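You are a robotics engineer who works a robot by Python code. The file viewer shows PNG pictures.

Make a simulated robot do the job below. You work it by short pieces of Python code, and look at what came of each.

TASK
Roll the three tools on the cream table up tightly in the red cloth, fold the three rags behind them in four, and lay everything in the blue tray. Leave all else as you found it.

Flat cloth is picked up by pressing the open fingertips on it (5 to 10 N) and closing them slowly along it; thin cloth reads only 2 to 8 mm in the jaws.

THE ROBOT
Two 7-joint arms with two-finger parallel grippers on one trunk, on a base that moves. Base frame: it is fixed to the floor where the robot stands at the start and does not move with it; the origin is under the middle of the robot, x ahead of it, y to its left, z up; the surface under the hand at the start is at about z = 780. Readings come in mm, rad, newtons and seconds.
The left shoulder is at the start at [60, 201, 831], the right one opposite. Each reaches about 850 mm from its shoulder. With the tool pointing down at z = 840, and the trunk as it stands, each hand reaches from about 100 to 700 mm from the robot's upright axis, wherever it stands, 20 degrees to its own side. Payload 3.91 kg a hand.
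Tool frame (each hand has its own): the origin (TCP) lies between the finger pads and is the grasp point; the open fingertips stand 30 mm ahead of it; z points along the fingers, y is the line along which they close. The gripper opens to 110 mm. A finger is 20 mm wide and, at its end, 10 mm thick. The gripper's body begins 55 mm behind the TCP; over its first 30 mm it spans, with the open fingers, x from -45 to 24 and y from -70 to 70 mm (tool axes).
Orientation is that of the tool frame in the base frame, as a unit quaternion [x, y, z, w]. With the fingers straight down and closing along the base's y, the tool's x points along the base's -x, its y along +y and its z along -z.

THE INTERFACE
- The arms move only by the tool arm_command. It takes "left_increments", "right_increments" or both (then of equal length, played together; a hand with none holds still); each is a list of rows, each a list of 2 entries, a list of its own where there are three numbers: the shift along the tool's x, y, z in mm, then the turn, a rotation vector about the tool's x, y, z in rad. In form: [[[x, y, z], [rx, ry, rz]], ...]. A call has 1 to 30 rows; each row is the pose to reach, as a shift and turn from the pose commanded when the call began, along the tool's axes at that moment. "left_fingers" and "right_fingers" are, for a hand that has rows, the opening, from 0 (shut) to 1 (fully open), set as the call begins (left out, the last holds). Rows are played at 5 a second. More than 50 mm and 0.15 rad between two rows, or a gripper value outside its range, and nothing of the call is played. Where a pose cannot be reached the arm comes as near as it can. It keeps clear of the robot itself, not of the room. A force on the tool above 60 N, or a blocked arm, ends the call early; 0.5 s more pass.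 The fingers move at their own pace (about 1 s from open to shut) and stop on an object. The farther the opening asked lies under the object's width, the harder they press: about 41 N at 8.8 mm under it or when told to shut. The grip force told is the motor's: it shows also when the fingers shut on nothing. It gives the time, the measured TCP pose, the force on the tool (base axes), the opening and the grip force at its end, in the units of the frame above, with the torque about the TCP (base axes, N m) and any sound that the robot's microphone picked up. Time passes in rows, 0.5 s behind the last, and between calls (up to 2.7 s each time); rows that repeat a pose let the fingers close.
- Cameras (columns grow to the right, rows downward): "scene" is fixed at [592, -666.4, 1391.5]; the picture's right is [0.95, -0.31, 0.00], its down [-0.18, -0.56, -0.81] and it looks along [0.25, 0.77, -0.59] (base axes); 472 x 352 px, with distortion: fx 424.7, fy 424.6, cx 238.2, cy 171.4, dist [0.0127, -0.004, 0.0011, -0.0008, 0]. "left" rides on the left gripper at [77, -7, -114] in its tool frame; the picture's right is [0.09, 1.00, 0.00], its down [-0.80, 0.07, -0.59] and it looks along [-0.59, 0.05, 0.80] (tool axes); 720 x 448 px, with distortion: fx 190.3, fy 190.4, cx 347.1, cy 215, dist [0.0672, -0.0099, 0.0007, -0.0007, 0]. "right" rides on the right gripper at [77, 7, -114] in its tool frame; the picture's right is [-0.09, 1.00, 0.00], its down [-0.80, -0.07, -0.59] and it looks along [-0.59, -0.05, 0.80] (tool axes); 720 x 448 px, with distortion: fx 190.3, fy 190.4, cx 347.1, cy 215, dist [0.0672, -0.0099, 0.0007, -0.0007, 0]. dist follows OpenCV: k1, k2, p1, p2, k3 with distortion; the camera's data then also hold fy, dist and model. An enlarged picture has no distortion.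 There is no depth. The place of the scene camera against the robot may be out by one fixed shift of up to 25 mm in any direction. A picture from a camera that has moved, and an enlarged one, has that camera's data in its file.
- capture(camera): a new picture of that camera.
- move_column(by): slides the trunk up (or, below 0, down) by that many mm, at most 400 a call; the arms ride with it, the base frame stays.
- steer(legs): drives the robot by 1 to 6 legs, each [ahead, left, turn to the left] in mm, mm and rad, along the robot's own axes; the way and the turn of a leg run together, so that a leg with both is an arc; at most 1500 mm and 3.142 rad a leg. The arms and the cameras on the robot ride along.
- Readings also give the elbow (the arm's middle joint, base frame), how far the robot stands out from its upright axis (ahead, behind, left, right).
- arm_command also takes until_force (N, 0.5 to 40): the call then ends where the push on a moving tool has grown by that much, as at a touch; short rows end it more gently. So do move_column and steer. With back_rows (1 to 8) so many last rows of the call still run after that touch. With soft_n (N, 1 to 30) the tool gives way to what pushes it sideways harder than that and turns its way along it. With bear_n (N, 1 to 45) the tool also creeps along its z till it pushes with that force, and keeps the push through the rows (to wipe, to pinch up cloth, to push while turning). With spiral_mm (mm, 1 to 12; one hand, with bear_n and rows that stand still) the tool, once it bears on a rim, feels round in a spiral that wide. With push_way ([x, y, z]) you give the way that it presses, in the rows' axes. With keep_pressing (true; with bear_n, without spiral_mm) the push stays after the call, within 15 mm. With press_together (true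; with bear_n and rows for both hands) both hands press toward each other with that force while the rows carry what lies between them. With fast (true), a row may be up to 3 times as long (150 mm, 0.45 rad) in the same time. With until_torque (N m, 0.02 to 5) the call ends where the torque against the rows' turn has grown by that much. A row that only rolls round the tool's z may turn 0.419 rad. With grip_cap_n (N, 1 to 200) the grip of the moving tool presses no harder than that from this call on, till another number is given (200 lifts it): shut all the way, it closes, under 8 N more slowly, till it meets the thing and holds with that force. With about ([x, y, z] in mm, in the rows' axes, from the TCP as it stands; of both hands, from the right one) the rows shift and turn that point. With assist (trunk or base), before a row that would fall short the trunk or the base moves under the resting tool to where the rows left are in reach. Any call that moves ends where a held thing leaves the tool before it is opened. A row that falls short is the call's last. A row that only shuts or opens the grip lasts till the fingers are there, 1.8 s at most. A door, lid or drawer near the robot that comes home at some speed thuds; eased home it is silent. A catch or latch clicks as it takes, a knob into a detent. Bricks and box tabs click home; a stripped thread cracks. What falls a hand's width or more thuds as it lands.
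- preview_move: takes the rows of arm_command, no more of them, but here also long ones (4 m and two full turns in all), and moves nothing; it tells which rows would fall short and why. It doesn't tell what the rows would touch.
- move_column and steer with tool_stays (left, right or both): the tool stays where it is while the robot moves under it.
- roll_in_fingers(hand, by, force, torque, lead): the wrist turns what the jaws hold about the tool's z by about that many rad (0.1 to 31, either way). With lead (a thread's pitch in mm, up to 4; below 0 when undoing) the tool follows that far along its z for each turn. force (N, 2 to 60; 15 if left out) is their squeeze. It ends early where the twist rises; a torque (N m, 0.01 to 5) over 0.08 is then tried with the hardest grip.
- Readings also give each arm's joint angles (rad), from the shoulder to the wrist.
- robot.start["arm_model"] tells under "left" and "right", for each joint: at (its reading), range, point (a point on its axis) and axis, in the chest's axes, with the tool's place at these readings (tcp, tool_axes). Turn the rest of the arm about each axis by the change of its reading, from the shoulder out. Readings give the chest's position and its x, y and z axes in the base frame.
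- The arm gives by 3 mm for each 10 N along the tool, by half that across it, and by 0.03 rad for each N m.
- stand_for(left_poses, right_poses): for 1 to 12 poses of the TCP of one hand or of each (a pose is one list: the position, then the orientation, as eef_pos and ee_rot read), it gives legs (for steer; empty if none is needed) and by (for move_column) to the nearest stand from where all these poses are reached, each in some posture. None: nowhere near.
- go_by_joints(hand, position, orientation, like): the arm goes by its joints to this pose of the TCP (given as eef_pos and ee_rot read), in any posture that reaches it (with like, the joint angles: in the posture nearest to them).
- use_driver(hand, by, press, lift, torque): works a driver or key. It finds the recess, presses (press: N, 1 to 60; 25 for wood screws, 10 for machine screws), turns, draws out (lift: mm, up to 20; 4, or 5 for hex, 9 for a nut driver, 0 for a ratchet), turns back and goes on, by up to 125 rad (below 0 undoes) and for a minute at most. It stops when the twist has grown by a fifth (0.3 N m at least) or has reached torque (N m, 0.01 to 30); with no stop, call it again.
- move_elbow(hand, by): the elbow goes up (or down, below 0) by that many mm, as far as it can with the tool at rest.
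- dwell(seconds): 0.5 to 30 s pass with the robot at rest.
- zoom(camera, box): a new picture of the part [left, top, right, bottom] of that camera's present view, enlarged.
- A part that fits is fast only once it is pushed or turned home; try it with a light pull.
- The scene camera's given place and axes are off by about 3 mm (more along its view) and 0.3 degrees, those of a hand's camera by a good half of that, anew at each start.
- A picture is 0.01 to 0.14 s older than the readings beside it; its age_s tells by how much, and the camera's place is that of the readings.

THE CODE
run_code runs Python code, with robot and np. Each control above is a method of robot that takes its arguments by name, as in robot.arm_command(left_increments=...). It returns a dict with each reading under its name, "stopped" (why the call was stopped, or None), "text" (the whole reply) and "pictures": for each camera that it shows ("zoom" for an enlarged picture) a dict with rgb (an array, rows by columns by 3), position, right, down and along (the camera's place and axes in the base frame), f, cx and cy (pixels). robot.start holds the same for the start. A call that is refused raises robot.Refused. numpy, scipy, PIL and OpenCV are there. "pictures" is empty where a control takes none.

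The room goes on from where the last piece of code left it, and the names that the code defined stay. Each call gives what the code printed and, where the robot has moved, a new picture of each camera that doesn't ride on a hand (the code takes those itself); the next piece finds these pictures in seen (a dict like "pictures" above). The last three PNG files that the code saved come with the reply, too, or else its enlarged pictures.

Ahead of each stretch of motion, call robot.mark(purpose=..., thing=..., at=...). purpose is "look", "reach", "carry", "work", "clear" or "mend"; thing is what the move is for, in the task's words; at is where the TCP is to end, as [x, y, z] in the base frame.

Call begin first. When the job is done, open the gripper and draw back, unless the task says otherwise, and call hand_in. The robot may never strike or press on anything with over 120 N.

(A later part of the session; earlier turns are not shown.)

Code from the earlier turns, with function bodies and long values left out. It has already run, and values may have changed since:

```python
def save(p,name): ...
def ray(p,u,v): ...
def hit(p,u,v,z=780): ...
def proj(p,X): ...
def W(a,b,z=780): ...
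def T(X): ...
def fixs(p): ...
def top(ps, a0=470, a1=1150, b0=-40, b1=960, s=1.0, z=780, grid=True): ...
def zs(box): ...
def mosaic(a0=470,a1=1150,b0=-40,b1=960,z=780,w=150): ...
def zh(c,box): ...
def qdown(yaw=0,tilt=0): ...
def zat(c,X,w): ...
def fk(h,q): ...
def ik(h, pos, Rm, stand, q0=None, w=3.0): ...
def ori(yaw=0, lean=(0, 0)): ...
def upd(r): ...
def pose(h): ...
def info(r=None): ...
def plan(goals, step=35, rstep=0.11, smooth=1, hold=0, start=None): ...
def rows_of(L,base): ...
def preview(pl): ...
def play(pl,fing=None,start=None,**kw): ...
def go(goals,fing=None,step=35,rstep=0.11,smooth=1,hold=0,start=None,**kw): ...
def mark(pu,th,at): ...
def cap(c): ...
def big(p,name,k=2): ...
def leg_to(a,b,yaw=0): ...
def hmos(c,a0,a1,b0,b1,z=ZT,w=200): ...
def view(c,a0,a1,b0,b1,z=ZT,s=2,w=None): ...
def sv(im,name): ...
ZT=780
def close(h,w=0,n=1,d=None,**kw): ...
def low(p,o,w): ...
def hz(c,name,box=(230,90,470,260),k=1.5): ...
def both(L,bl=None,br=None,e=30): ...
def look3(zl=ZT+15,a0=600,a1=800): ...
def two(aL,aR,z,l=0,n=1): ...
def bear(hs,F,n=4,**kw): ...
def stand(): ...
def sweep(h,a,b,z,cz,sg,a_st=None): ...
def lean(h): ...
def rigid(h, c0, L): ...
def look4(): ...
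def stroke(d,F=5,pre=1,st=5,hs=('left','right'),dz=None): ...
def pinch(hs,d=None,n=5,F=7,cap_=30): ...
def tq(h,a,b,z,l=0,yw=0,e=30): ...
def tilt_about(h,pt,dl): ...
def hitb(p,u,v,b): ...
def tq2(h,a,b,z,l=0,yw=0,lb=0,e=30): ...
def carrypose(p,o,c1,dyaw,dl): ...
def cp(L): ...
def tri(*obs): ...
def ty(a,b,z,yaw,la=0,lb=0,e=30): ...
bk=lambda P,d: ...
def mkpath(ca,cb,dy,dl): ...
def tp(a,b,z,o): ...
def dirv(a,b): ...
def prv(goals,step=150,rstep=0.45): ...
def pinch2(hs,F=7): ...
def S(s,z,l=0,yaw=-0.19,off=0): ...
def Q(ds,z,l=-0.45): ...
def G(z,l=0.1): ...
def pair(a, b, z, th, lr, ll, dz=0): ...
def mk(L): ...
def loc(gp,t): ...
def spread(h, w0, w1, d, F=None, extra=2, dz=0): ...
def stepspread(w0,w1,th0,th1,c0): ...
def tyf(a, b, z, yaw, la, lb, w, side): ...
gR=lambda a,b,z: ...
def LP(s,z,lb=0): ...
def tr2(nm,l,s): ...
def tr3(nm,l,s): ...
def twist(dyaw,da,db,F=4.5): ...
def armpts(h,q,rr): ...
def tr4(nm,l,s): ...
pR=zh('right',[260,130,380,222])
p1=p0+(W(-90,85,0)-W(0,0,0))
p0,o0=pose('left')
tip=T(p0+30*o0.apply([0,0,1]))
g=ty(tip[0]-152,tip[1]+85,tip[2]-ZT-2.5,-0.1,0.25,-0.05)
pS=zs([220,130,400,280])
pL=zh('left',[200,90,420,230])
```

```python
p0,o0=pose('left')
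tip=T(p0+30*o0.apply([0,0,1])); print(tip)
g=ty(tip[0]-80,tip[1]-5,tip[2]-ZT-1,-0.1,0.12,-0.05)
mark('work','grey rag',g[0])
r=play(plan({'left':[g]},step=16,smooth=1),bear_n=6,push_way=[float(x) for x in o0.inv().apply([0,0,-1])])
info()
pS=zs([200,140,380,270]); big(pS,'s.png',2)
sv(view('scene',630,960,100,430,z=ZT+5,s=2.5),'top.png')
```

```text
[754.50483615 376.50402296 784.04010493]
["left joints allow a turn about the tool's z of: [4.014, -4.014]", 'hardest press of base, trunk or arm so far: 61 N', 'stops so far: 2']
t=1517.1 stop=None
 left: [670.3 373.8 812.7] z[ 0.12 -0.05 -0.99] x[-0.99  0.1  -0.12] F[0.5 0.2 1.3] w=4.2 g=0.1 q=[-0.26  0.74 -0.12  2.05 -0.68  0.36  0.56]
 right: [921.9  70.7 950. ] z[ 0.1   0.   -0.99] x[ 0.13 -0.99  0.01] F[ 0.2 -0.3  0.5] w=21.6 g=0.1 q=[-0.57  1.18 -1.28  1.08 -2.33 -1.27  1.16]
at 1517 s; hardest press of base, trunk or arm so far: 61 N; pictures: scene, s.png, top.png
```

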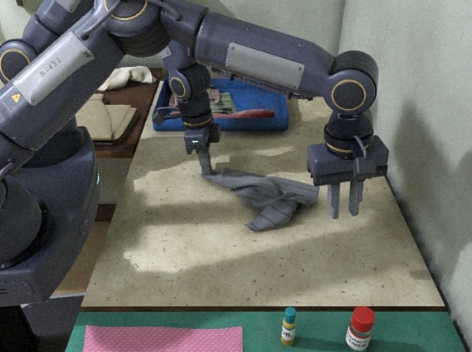

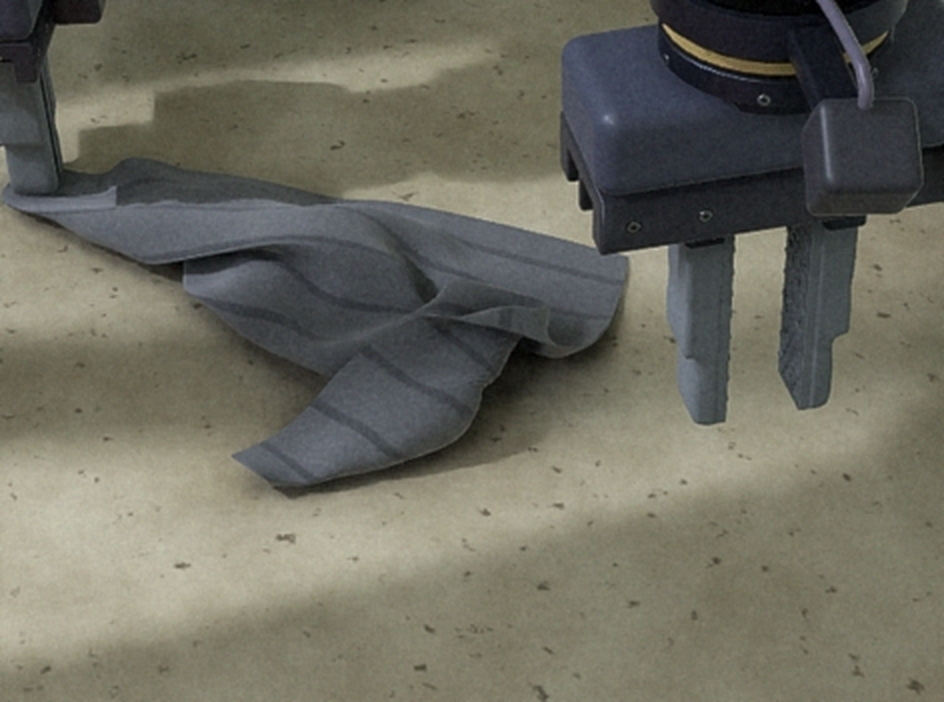

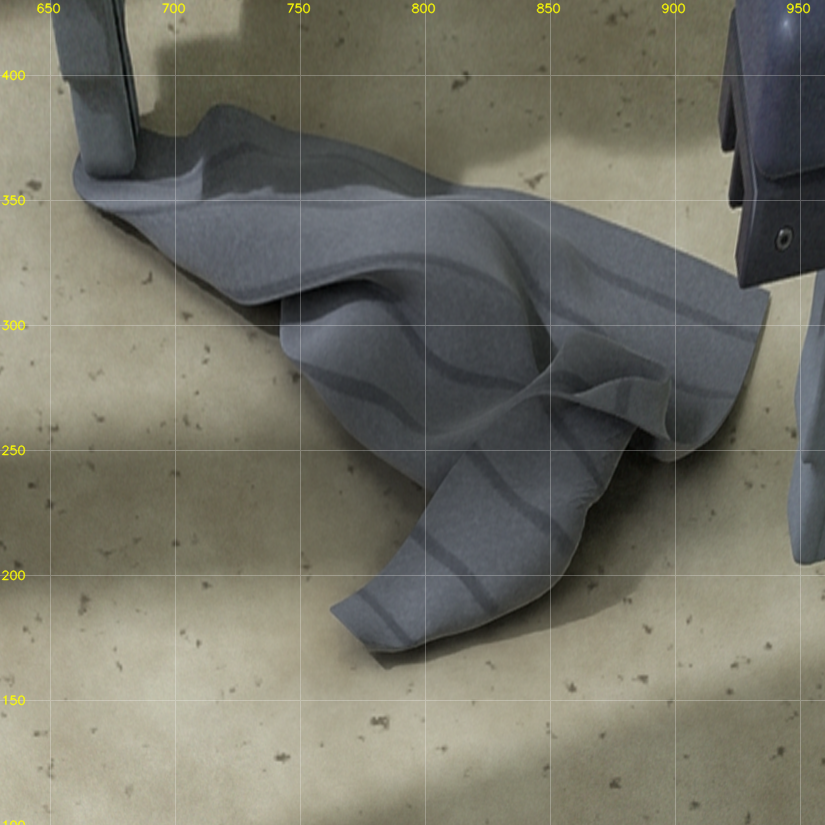

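```python
for yb in (2.72,):
    ye=yb-1.15
    gl=[ty(922,290,60,yb,0.2,-0.05),ty(917,303,6,yb,0.2,-0.09),ty(900,260,120,yb-0.3,0.15,0),ty(840,110,320,ye,0,0.2),ty(840,110,260,ye,0,0.2),ty(690,110,140,ye,0.3,0.1),ty(750,110,115,ye,-0.2,0.05),ty(815,110,20,ye,-0.55,0),ty(850,110,40,ye,-0.55,0)]
    pl=plan({'right':gl},step=70,rstep=0.3,smooth=0); print(len(pl['right']))
    r=preview(pl)
```

```text
20
preview: every row is in reach
at 1517 s; hardest press of base, trunk or arm so far: 61 N; pictures: scene
```

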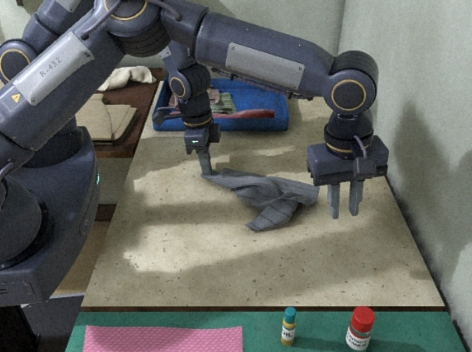

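```python
gL=[ty(674,372,22,-0.1,0.1,-0.04),ty(680,372,40,-0.1,0.05,0),ty(684,372,42,-0.1,0.04,0)]
gR=[ty(925,140,130,2.0,0.12,0),ty(922,250,95,2.55,0.18,-0.05),ty(917,300,45,2.72,0.2,-0.09)]
pl=plan({'left':gL,'right':gR},step=30,rstep=0.11,smooth=1)
r=preview(pl)
if 'every row' in r['text']:
    mark('reach','grey rag',gR[-1][0])
    n0=4
    p1={h:L[:n0] for h,L in pl.items()}; p2={h:L[n0:] for h,L in pl.items()}
    st={h:L[n0-1] for h,L in pl.items()}
    play(p1,fing={'right':44})
    play(p2,fing={'left':44},start=st)
info()
sv(view('left',620,780,300,440,z=ZT+3,s=5),'l.png')
sv(view('right',840,1000,230,380,z=ZT+3,s=5),'r.png')
pS=zs([180,140,360,270]); big(pS,'s.png',2)
```

```text
preview: every row is in reach
["left joints allow a turn about the tool's z of: [4.014, -3.84]", "right joints allow a turn about the tool's z of: [2.094, -4.189]", 'hardest press of base, trunk or arm so far: 61 N', 'stops so far: 2']
["left joints allow a turn about the tool's z of: [4.014, -3.491]", "right joints allow a turn about the tool's z of: [2.269, -3.84]", 'hardest press of base, trunk or arm so far: 61 N', 'stops so far: 2']
t=1521.3 stop=None
 left: [683.6 371.7 850.5] z[ 0.04 -0.   -1.  ] x[-0.99  0.1  -0.04] F[-0.2 -0.1  0.1] w=44.1 g=0.0 q=[-0.25  0.68 -0.03  1.95 -0.58  0.62  0.49]
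 right: [910.8 302.3 854.6] z[ 0.19 -0.09 -0.98] x[ 0.89 -0.4   0.21] F[1.1 1.1 1.1] w=43.7 g=0.0 q=[-0.76  1.52 -1.12  0.79 -2.44 -1.16  0.72]
at 1521 s; hardest press of base, trunk or arm so far: 61 N; pictures: scene, l.png, r.png, s.png
```

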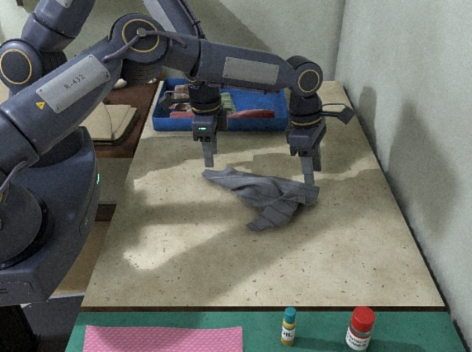

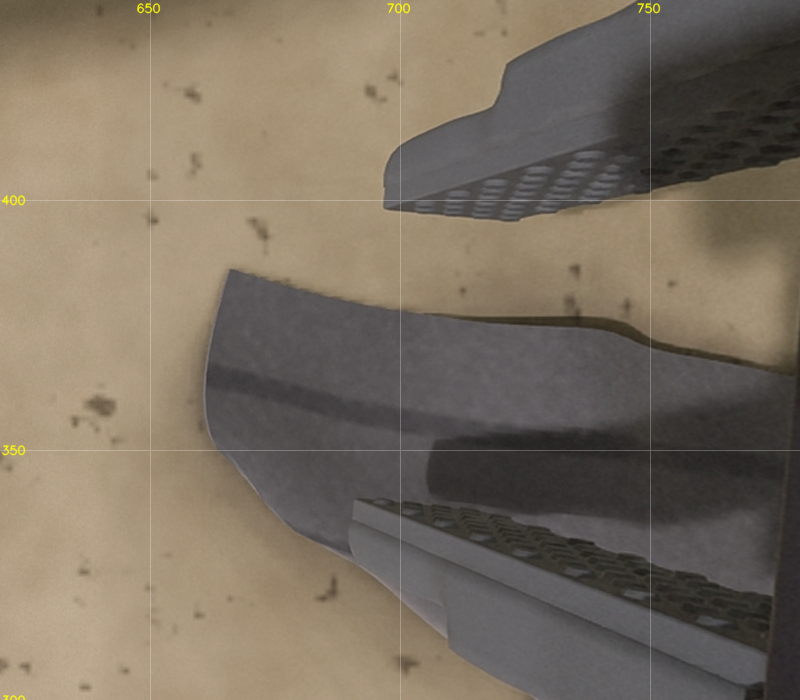

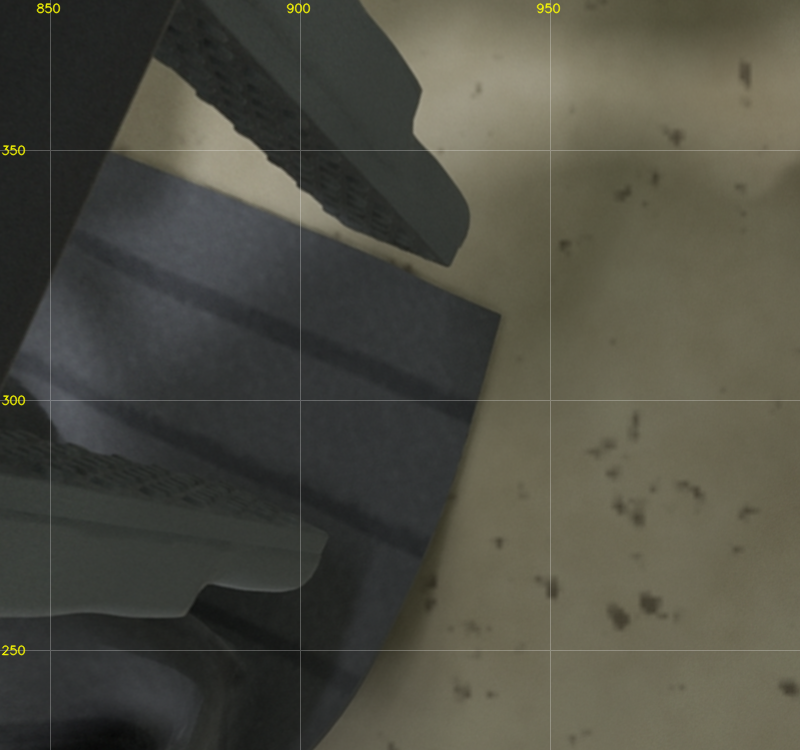

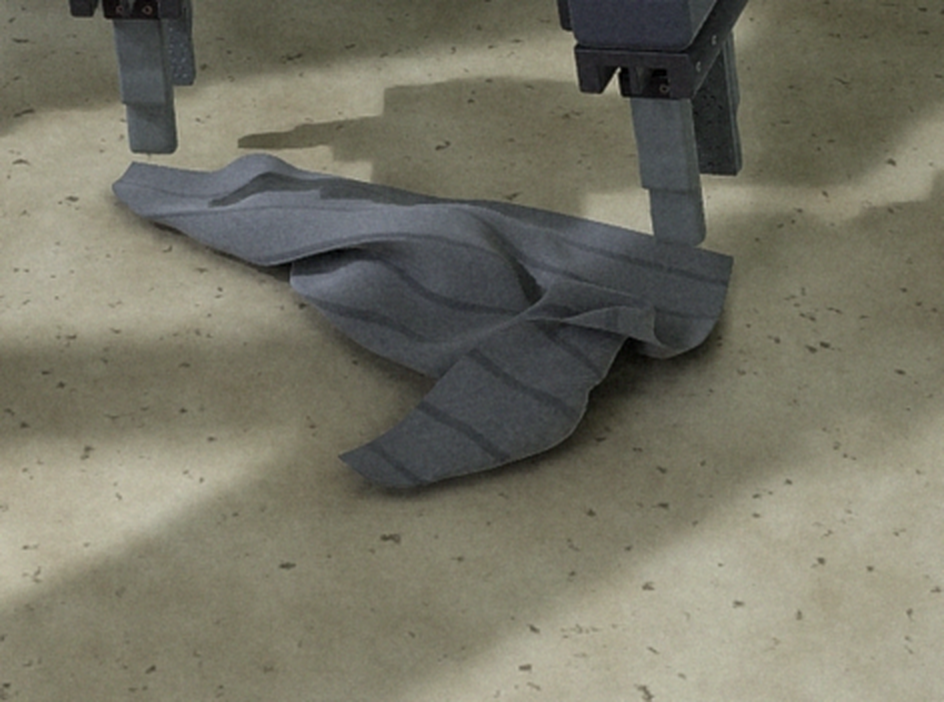

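```python
gL=[ty(677,370,5,-0.22,0.02,0)]
gR=[ty(923,310,7,2.74,0.18,-0.076)]
mark('reach','grey rag',gR[-1][0])
go({'left':gL,'right':gR},fing={'left':37,'right':37},step=10,smooth=0)
info()
pinch2(['left','right'],F=7)
info()
big(zh('left',[260,110,440,222]),'l.png',1); big(zh('right',[260,110,440,222]),'r.png',1)
pS=zs([180,140,360,270]); big(pS,'s.png',2)
```

```text
["left joints allow a turn about the tool's z of: [3.84, -3.665]", "right joints allow a turn about the tool's z of: [2.269, -3.84]", 'hardest press of base, trunk or arm so far: 61 N', 'stops so far: 2']
t=1522.7 stop=None
 left: [676.3 369.5 815.1] z[ 0.02  0.   -1.  ] x[-0.98  0.22 -0.02] F[-0.2  0.3  0. ] w=37.2 g=0.1 q=[-0.23  0.78 -0.04  1.96 -0.64  0.56  0.43]
 right: [918.  311.5 815.8] z[ 0.18 -0.08 -0.98] x[ 0.9  -0.38  0.2 ] F[0.6 1.3 0.9] w=36.5 g=0.2 q=[-0.7   1.6  -1.1   0.69 -2.42 -1.14  0.72]
t=1526.9 stop=None
 left: [675.9 369.5 812.2] z[ 0.02  0.   -1.  ] x[-0.98  0.22 -0.02] F[-0.2 -1.   7.4] w=1.7 g=25.3 q=[-0.23  0.78 -0.05  1.96 -0.64  0.54  0.43]
 right: [919.6 312.2 813.1] z[ 0.18 -0.08 -0.98] x[ 0.9  -0.38  0.2 ] F[-0.2  0.8  6.2] w=2.7 g=25.3 q=[-0.68  1.61 -1.11  0.67 -2.42 -1.14  0.73]
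at 1527 s; hardest press of base, trunk or arm so far: 61 N; pictures: scene, l.png, r.png, s.png
```

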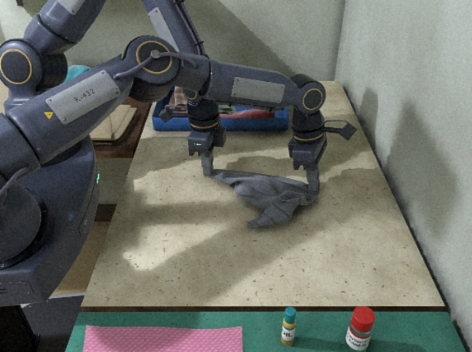

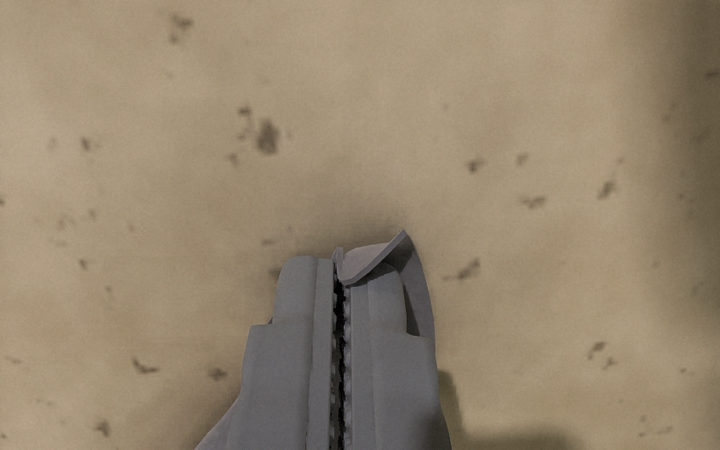

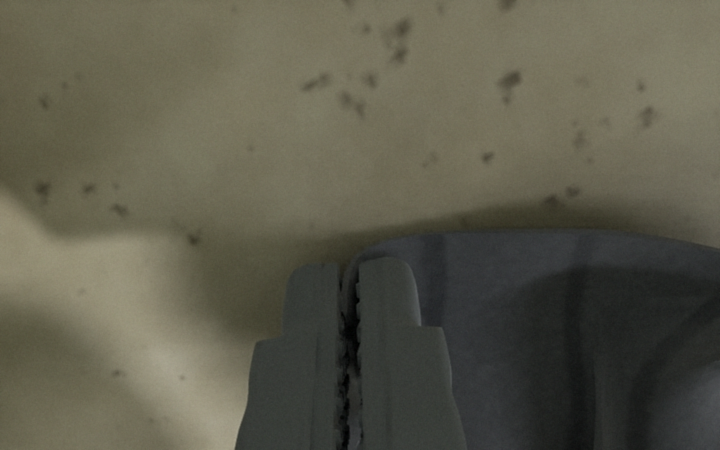

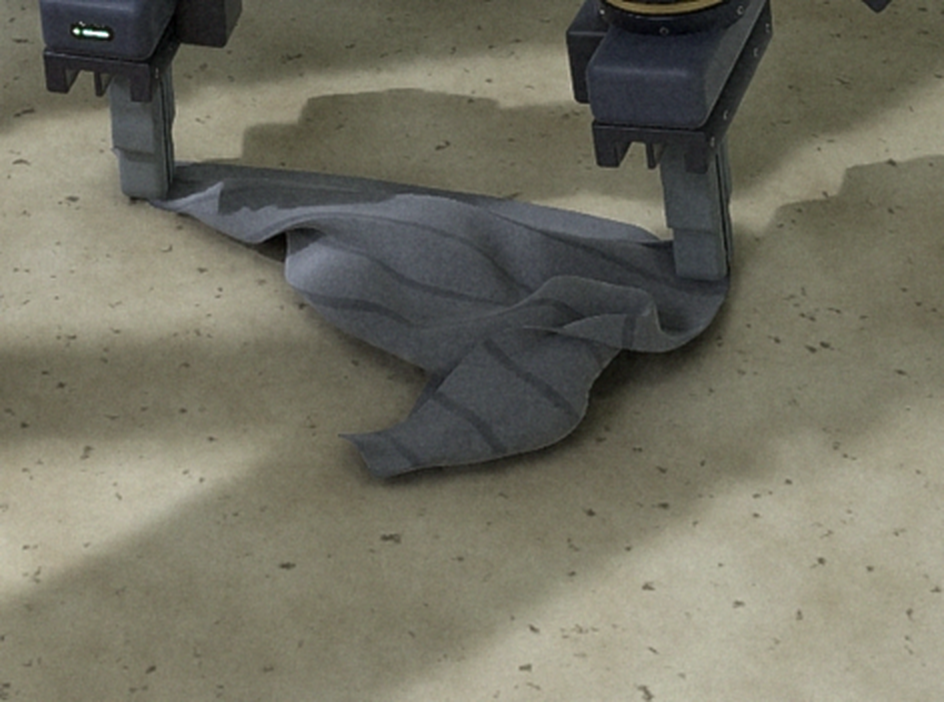

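```python
gL=[ty(677,369,40,-0.22,0.02,0)]
gR=[ty(921,311,42,2.80,0.18,-0.05)]
mark('work','grey rag',gR[-1][0])
go({'left':gL,'right':gR},step=10,smooth=0)
info()
big(zh('left',[260,110,440,222]),'l.png',1); big(zh('right',[260,110,440,222]),'r.png',1)
pS=zs([180,130,360,260]); big(pS,'s.png',2)
```

```text
["left joints allow a turn about the tool's z of: [3.84, -3.665]", "right joints allow a turn about the tool's z of: [2.443, -3.665]", 'hardest press of base, trunk or arm so far: 61 N', 'stops so far: 2']
t=1528.2 stop=None
 left: [676.7 369.  847.6] z[ 0.01  0.   -1.  ] x[-0.98  0.22 -0.01] F[ 0.3  0.1 -0.1] w=1.7 g=25.5 q=[-0.23  0.7  -0.    1.95 -0.59  0.66  0.39]
 right: [915.2 312.1 848.6] z[ 0.17 -0.05 -0.98] x[ 0.93 -0.33  0.18] F[0.8 1.3 1.2] w=2.5 g=24.8 q=[-0.72  1.53 -1.1   0.73 -2.42 -1.17  0.64]
at 1528 s; hardest press of base, trunk or arm so far: 61 N; pictures: scene, l.png, r.png, s.png
```

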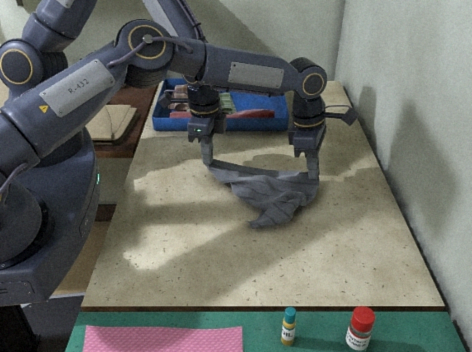

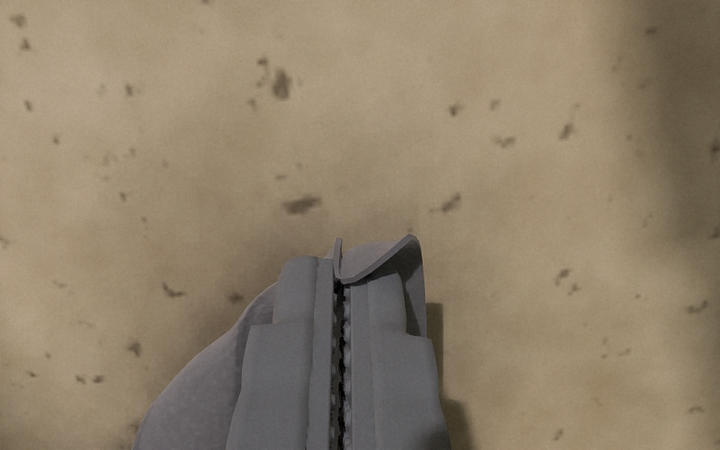

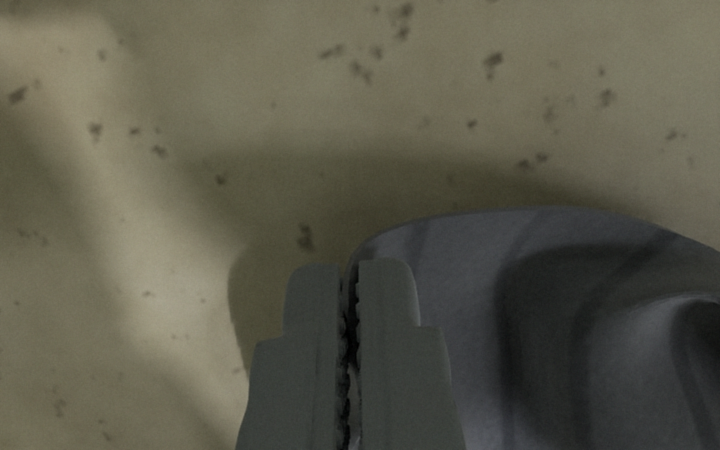

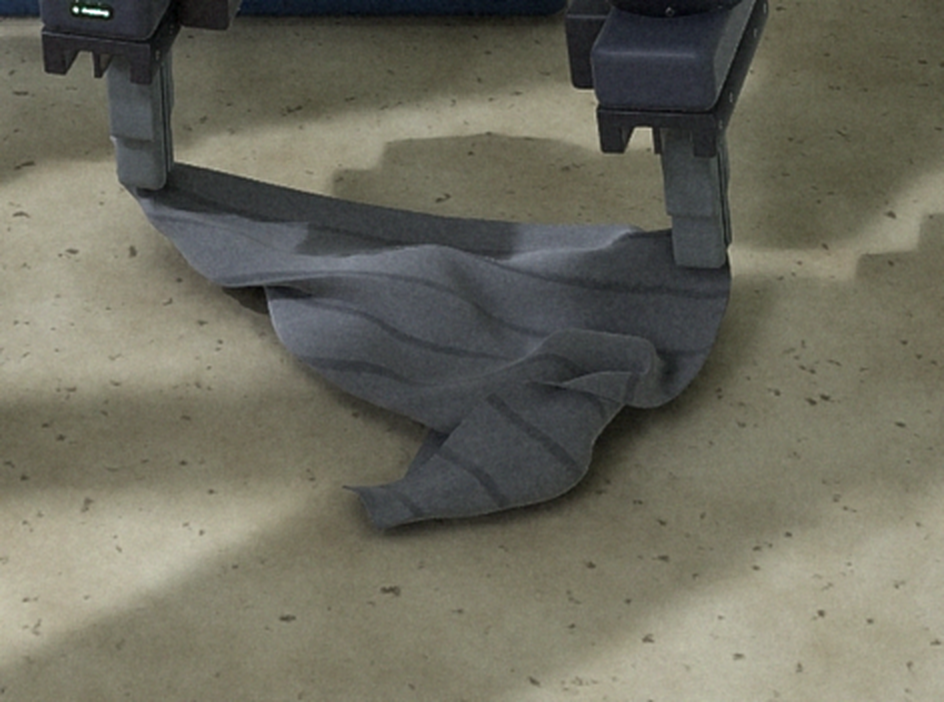

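```python
def hang(ca,cb,z,phi,d=250,lf=0.0,lin=0.0):
    ph=np.radians(phi); u=np.array([np.cos(ph),np.sin(ph)]); n=np.array([u[1],-u[0]])
    L=np.array([ca,cb])+u*d/2; Rr=np.array([ca,cb])-u*d/2
    lL=lf*n-lin*u; lR=lf*n+lin*u
    return ty(L[0],L[1],z,ph-np.pi,lL[0],lL[1]), ty(Rr[0],Rr[1],z,ph,lR[0],lR[1])
hs=[hang(780,305,120,156,250,0.1,0),hang(770,275,220,136,251,0.12),hang(775,262,305,112,252,0.15),hang(790,258,320,90,252,0.15)]
pl=plan({'left':[h[0] for h in hs],'right':[h[1] for h in hs]},step=22,rstep=0.09,smooth=1)
print(len(pl['left']))
r=preview(pl)
if 'every row' in r['text']:
    mark('work','grey rag',hs[-1][1][0])
    play(pl)
info()
big(cap('left'),'l.png',1); big(cap('right'),'r.png',1)
pS=zs([170,40,370,270]); big(pS,'s.png',2)
```

```text
23
preview: every row is in reach
["left joints allow a turn about the tool's z of: [1.92, -4.712]", "right joints allow a turn about the tool's z of: [1.92, -4.538]", 'hardest press of base, trunk or arm so far: 61 N', 'stops so far: 2']
t=1533.3 stop=None
 left: [ 784.9  384.8 1130. ] z[ 0.15 -0.   -0.99] x[-0.  1. -0.] F[0.2 0.2 0.2] w=1.7 g=25.1 q=[-0.19  0.51  0.31  1.22 -0.52  1.46 -1.19]
 right: [ 785.   131.1 1128.9] z[ 0.15  0.   -0.99] x[-0. -1. -0.] F[ 0.2 -0.   0. ] w=2.5 g=24.9 q=[-1.16  0.95 -1.63  1.35 -2.48 -1.49  1.38]
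at 1534 s; hardest press of base, trunk or arm so far: 61 N; pictures: scene, l.png, r.png, s.png
```

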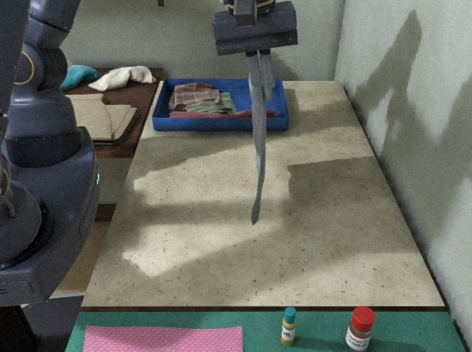

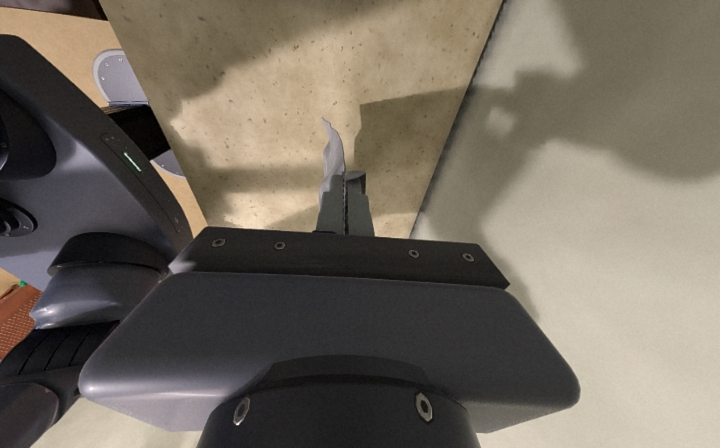

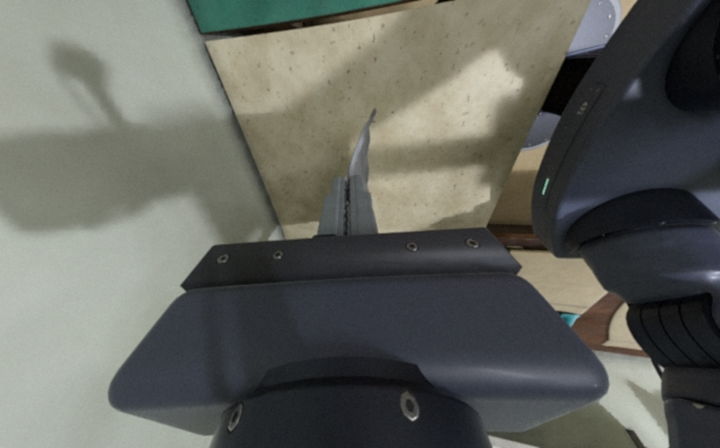

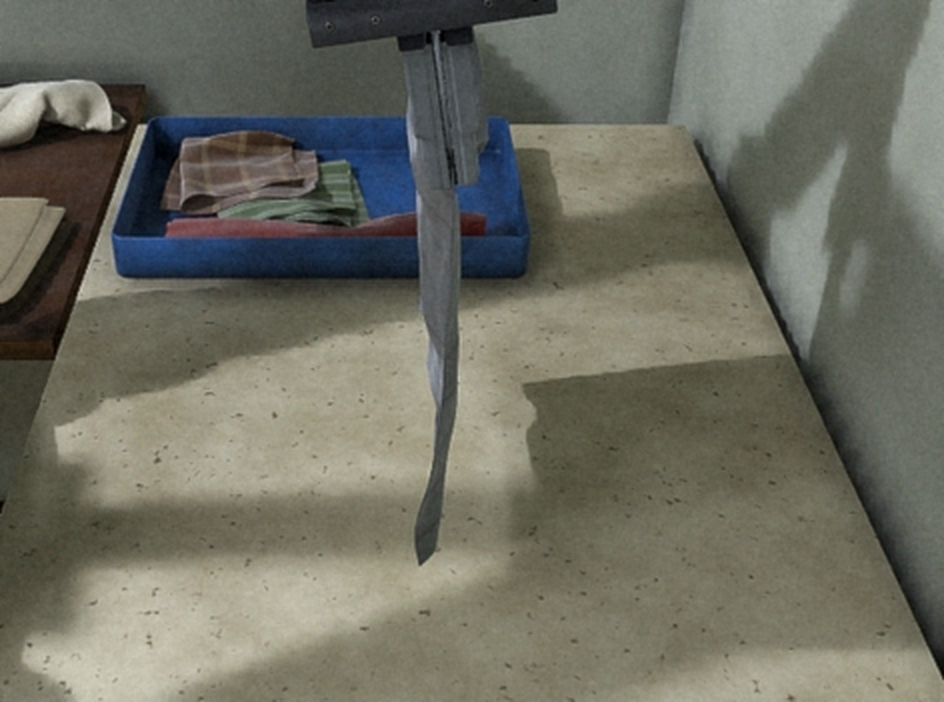

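```python
pL=zh('left',[290,105,390,200]); big(pL,'l.png',1)
pR=zh('right',[310,95,410,190]); big(pR,'r.png',1)
pS=zs([220,130,300,240]); big(pS,'s.png',2)
```

```text
at 1534 s; hardest press of base, trunk or arm so far: 61 N; pictures: l.png, r.png, s.png
```

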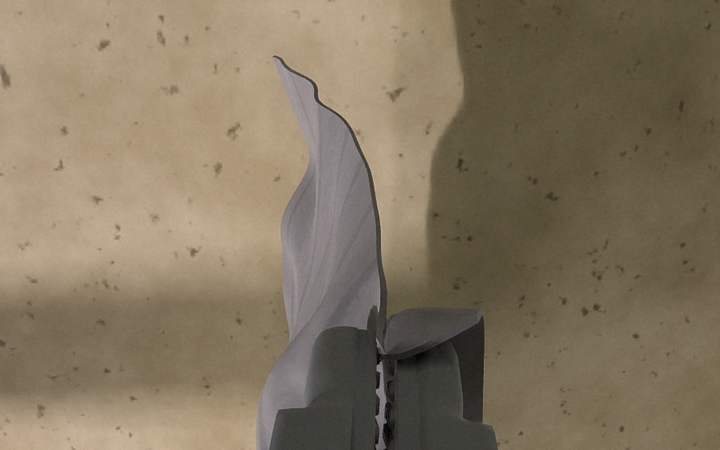

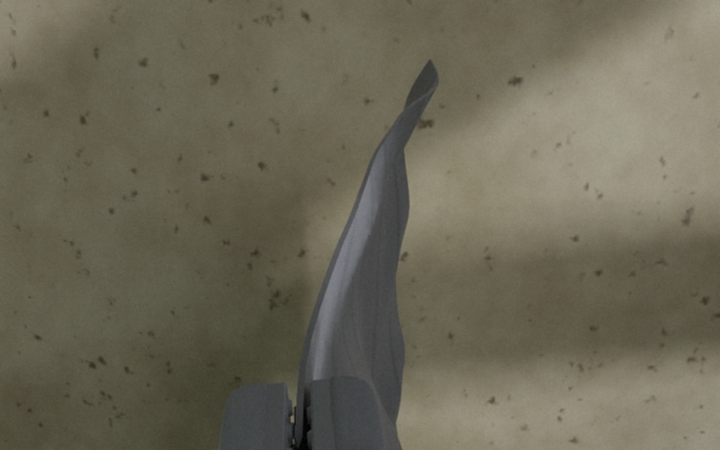

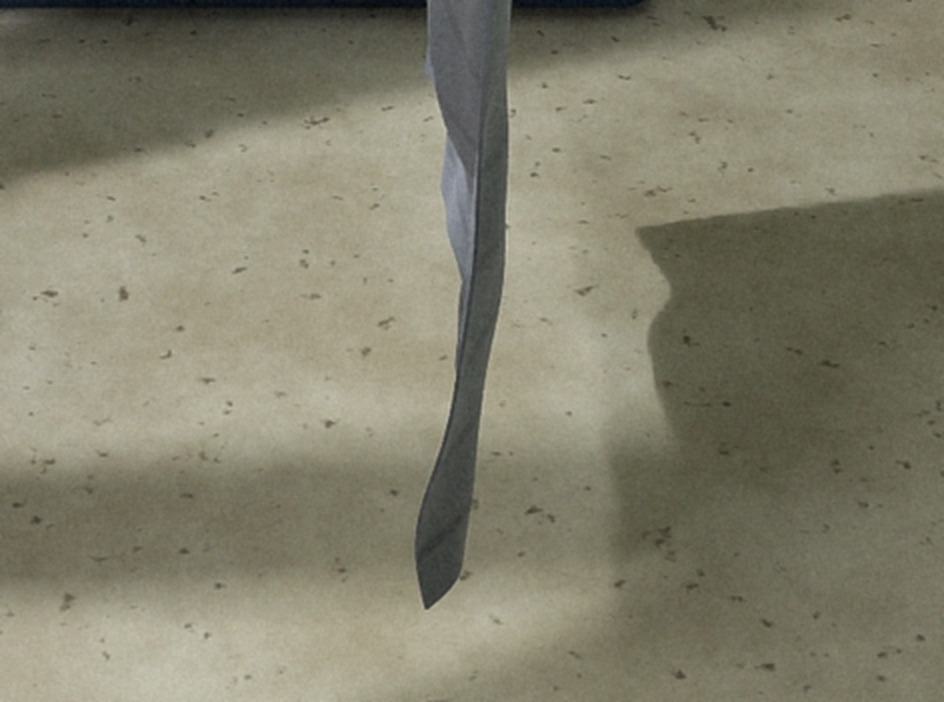

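```python
c1=tri((pR,430,61),(pS,427/2,607/2)); print(c1)
zb=320-c1[0][2]; print('touch at',zb)
hs=[hang(885,258,zb+22,90,253,0.22),hang(885,258,zb+14,90,253,0.24),hang(830,258,zb-12,90,253,0.3),hang(780,258,zb-50,90,253,0.35)]
pl=plan({'left':[hs[0][0],hs[1][0]+(4,),hs[2][0]+(2,),hs[3][0]+(2,)],'right':[hs[0][1],hs[1][1]+(4,),hs[2][1]+(2,),hs[3][1]+(2,)]},step=32,rstep=0.09,smooth=1)
print(len(pl['left']))
r=preview(pl)
```

```text
(array([776.8, 109.1,  77. ]), array([0.2, 0.2]))
touch at 243.0
15
preview: every row is in reach
at 1534 s; hardest press of base, trunk or arm so far: 61 N; pictures: scene
```

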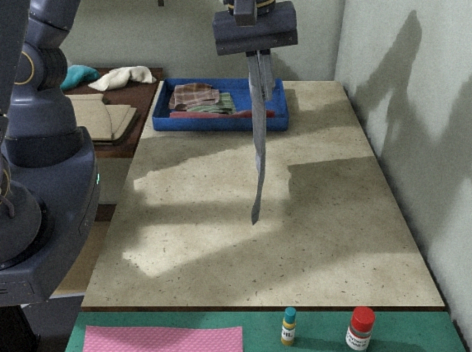

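```python
hs=[hang(885,258,280,90,253,0.22),hang(885,258,270,90,253,0.24),hang(828,258,240,90,253,0.3),hang(775,258,200,90,253,0.35)]
pl=plan({'left':[hs[0][0],hs[1][0]+(3,),hs[2][0]+(2,),hs[3][0]+(2,)],'right':[hs[0][1],hs[1][1]+(3,),hs[2][1]+(2,),hs[3][1]+(2,)]},step=34,rstep=0.09,smooth=1)
r=preview(pl)
if 'every row' in r['text']:
    mark('work','grey rag',hs[-1][1][0])
    play(pl)
info()
big(cap('left'),'l.png',1); big(cap('right'),'r.png',1)
pS=zs([200,90,380,270]); big(pS,'s.png',2)
```

```text
preview: every row is in reach
["left joints allow a turn about the tool's z of: [2.269, -4.712]", "right joints allow a turn about the tool's z of: [2.094, -4.538]", 'hardest press of base, trunk or arm so far: 61 N', 'stops so far: 2']
t=1536.8 stop=None
 left: [ 764.2  384.8 1008.3] z[ 0.34  0.   -0.94] x[-0.  1. -0.] F[ 0.2 -0.2  0.2] w=1.7 g=24.6 q=[-0.13  0.44  0.23  1.74 -0.68  0.84 -0.99]
 right: [ 764.5  131.4 1007.8] z[ 0.34 -0.   -0.94] x[-0. -1.  0.] F[0.5 0.2 0.3] w=2.5 g=24.7 q=[-1.3   1.04 -1.56  1.84 -2.27 -0.94  1.2 ]
at 1537 s; hardest press of base, trunk or arm so far: 61 N; pictures: scene, l.png, r.png, s.png
```

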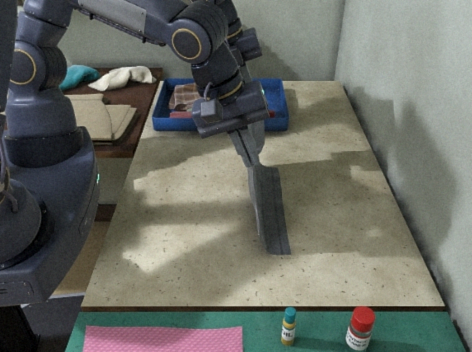

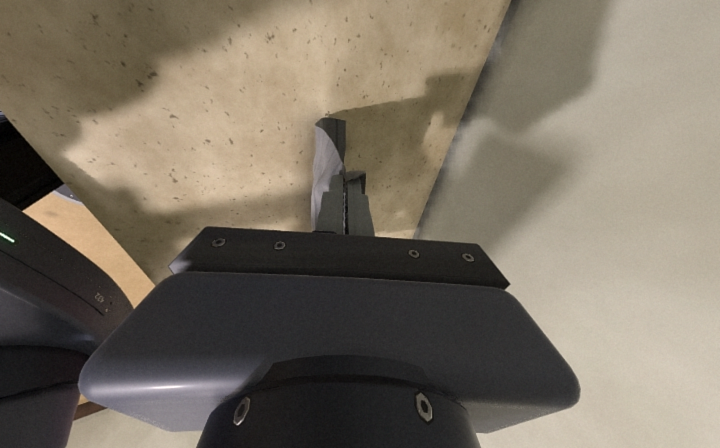

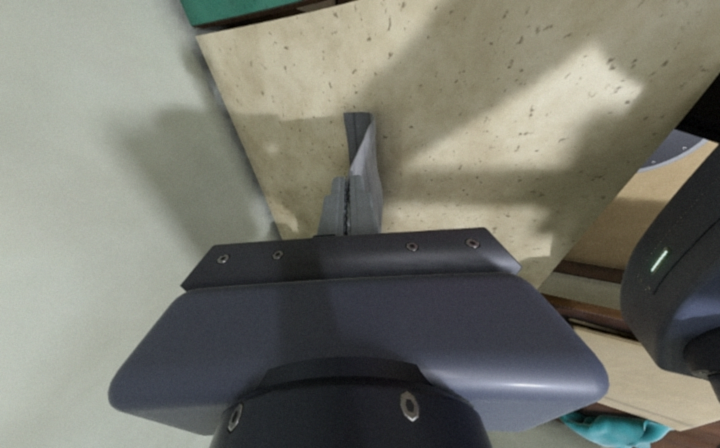

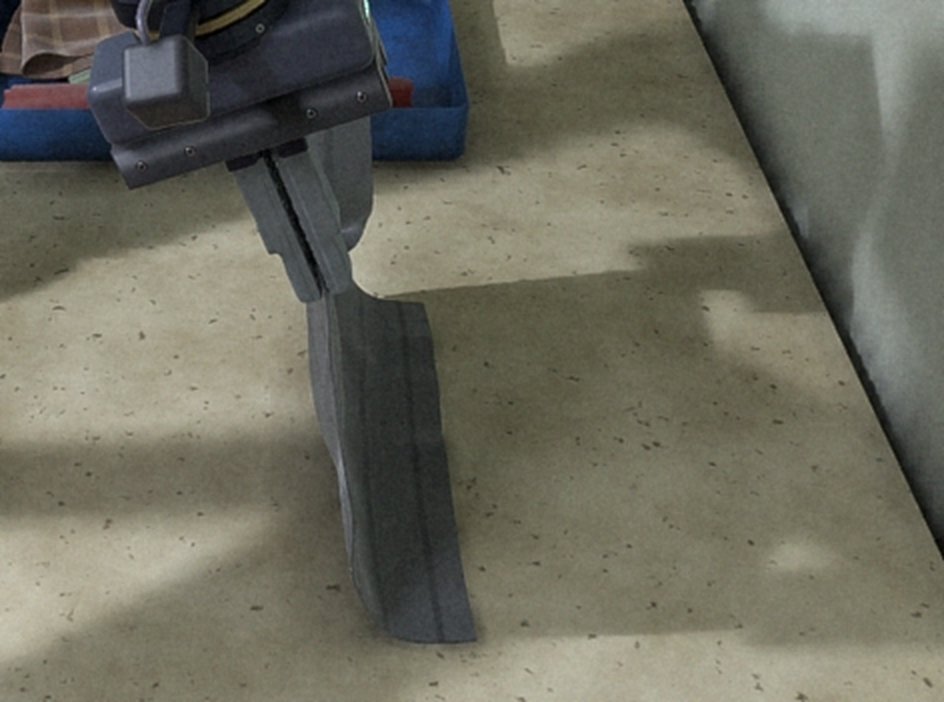

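```python
hs=[hang(722,258,155,90,253,0.2),hang(668,258,112,90,253,0.0)]
pl=plan({'left':[h[0] for h in hs],'right':[h[1] for h in hs]},step=18,rstep=0.06,smooth=1)
r=preview(pl)
if 'every row' in r['text']:
    mark('work','grey rag',hs[-1][1][0])
    play(pl)
info()
sv(view('left',620,880,300,460,z=ZT+2,s=3.5),'l.png')
sv(view('right',620,880,60,220,z=ZT+2,s=3.5),'r.png')
pS=zs([160,130,340,280]); big(pS,'s.png',2)
```

```text
preview: every row is in reach
["left joints allow a turn about the tool's z of: [2.269, -4.712]", "right joints allow a turn about the tool's z of: [2.094, -4.712]", 'hardest press of base, trunk or arm so far: 61 N', 'stops so far: 2']
t=1539.5 stop=None
 left: [668.3 384.2 921.4] z[ 0. -0. -1.] x[ 0.  1. -0.] F[0.3 0.2 0.3] w=1.7 g=24.7 q=[-0.08  0.51  0.22  1.93 -0.58  0.9  -1.  ]
 right: [668.5 131.6 921.6] z[ 0. -0. -1.] x[ 0. -1.  0.] F[-0.  -0.3  0.5] w=2.5 g=24.2 q=[-1.28  1.08 -1.4   2.02 -2.29 -1.03  1.19]
at 1540 s; hardest press of base, trunk or arm so far: 61 N; pictures: scene, l.png, r.png, s.png
```

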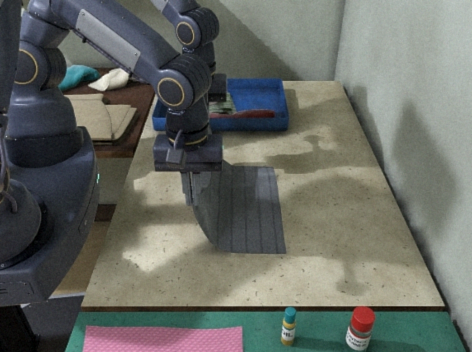

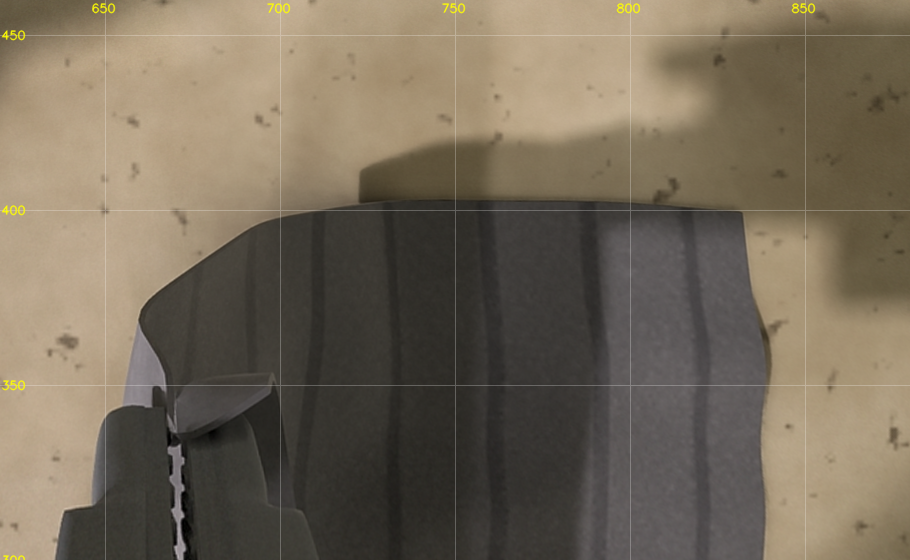

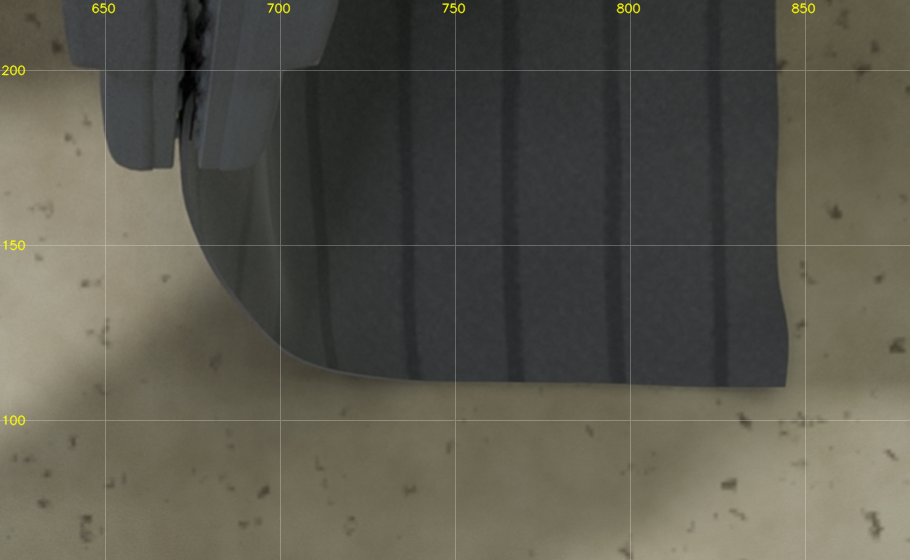

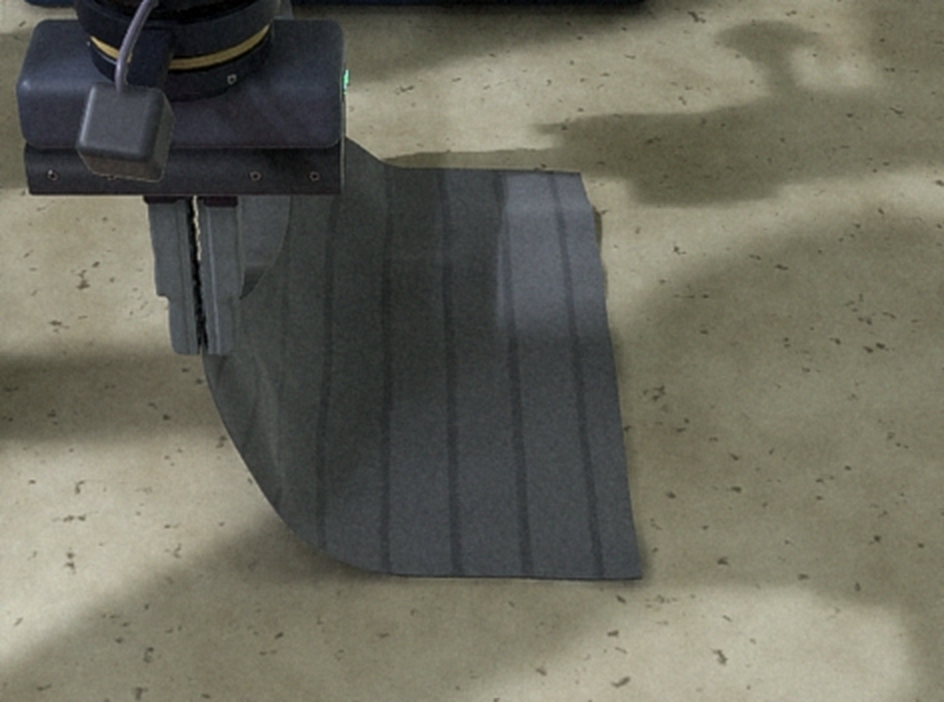

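```python
def pr(aL,aR,z,la): return ty(aL,385,z,-np.pi/2+0.04,la,0),ty(aR,130,z,np.pi/2+0.04,la,0)
hs=[pr(700,710,108,-0.15),pr(745,760,92,-0.32),pr(780,798,60,-0.45),pr(799,820,26,-0.52)]
pl=plan({'left':[h[0] for h in hs],'right':[h[1] for h in hs]},step=16,rstep=0.06,smooth=1)
r=preview(pl)
if 'every row' in r['text']:
    mark('work','grey rag',hs[-1][1][0])
    play(pl)
info()
big(zh('left',[230,60,470,222]),'l.png',1); big(zh('right',[230,60,470,222]),'r.png',1)
pS=zs([190,140,340,270]); big(pS,'s.png',2)
```

```text
preview: every row is in reach
["left joints allow a turn about the tool's z of: [1.745, -4.712]", "right joints allow a turn about the tool's z of: [1.571, -4.538]", 'hardest press of base, trunk or arm so far: 61 N', 'stops so far: 2']
t=1543.3 stop=None
 left: [814.8 385.9 832.5] z[-0.5  -0.   -0.87] x[-0.04  1.    0.02] F[ 0.  -0.1 -0.1] w=1.7 g=24.9 q=[-0.07  1.31  0.18  0.74 -0.44  1.7  -1.3 ]
 right: [835.  129.5 832.8] z[-0.49  0.   -0.87] x[ 0.03 -1.   -0.02] F[-1.2 -1.2  0.3] w=2.5 g=24.5 q=[-0.44  1.46 -1.12  0.87 -2.37 -1.72  1.42]
at 1543 s; hardest press of base, trunk or arm so far: 61 N; pictures: scene, l.png, r.png, s.png
```

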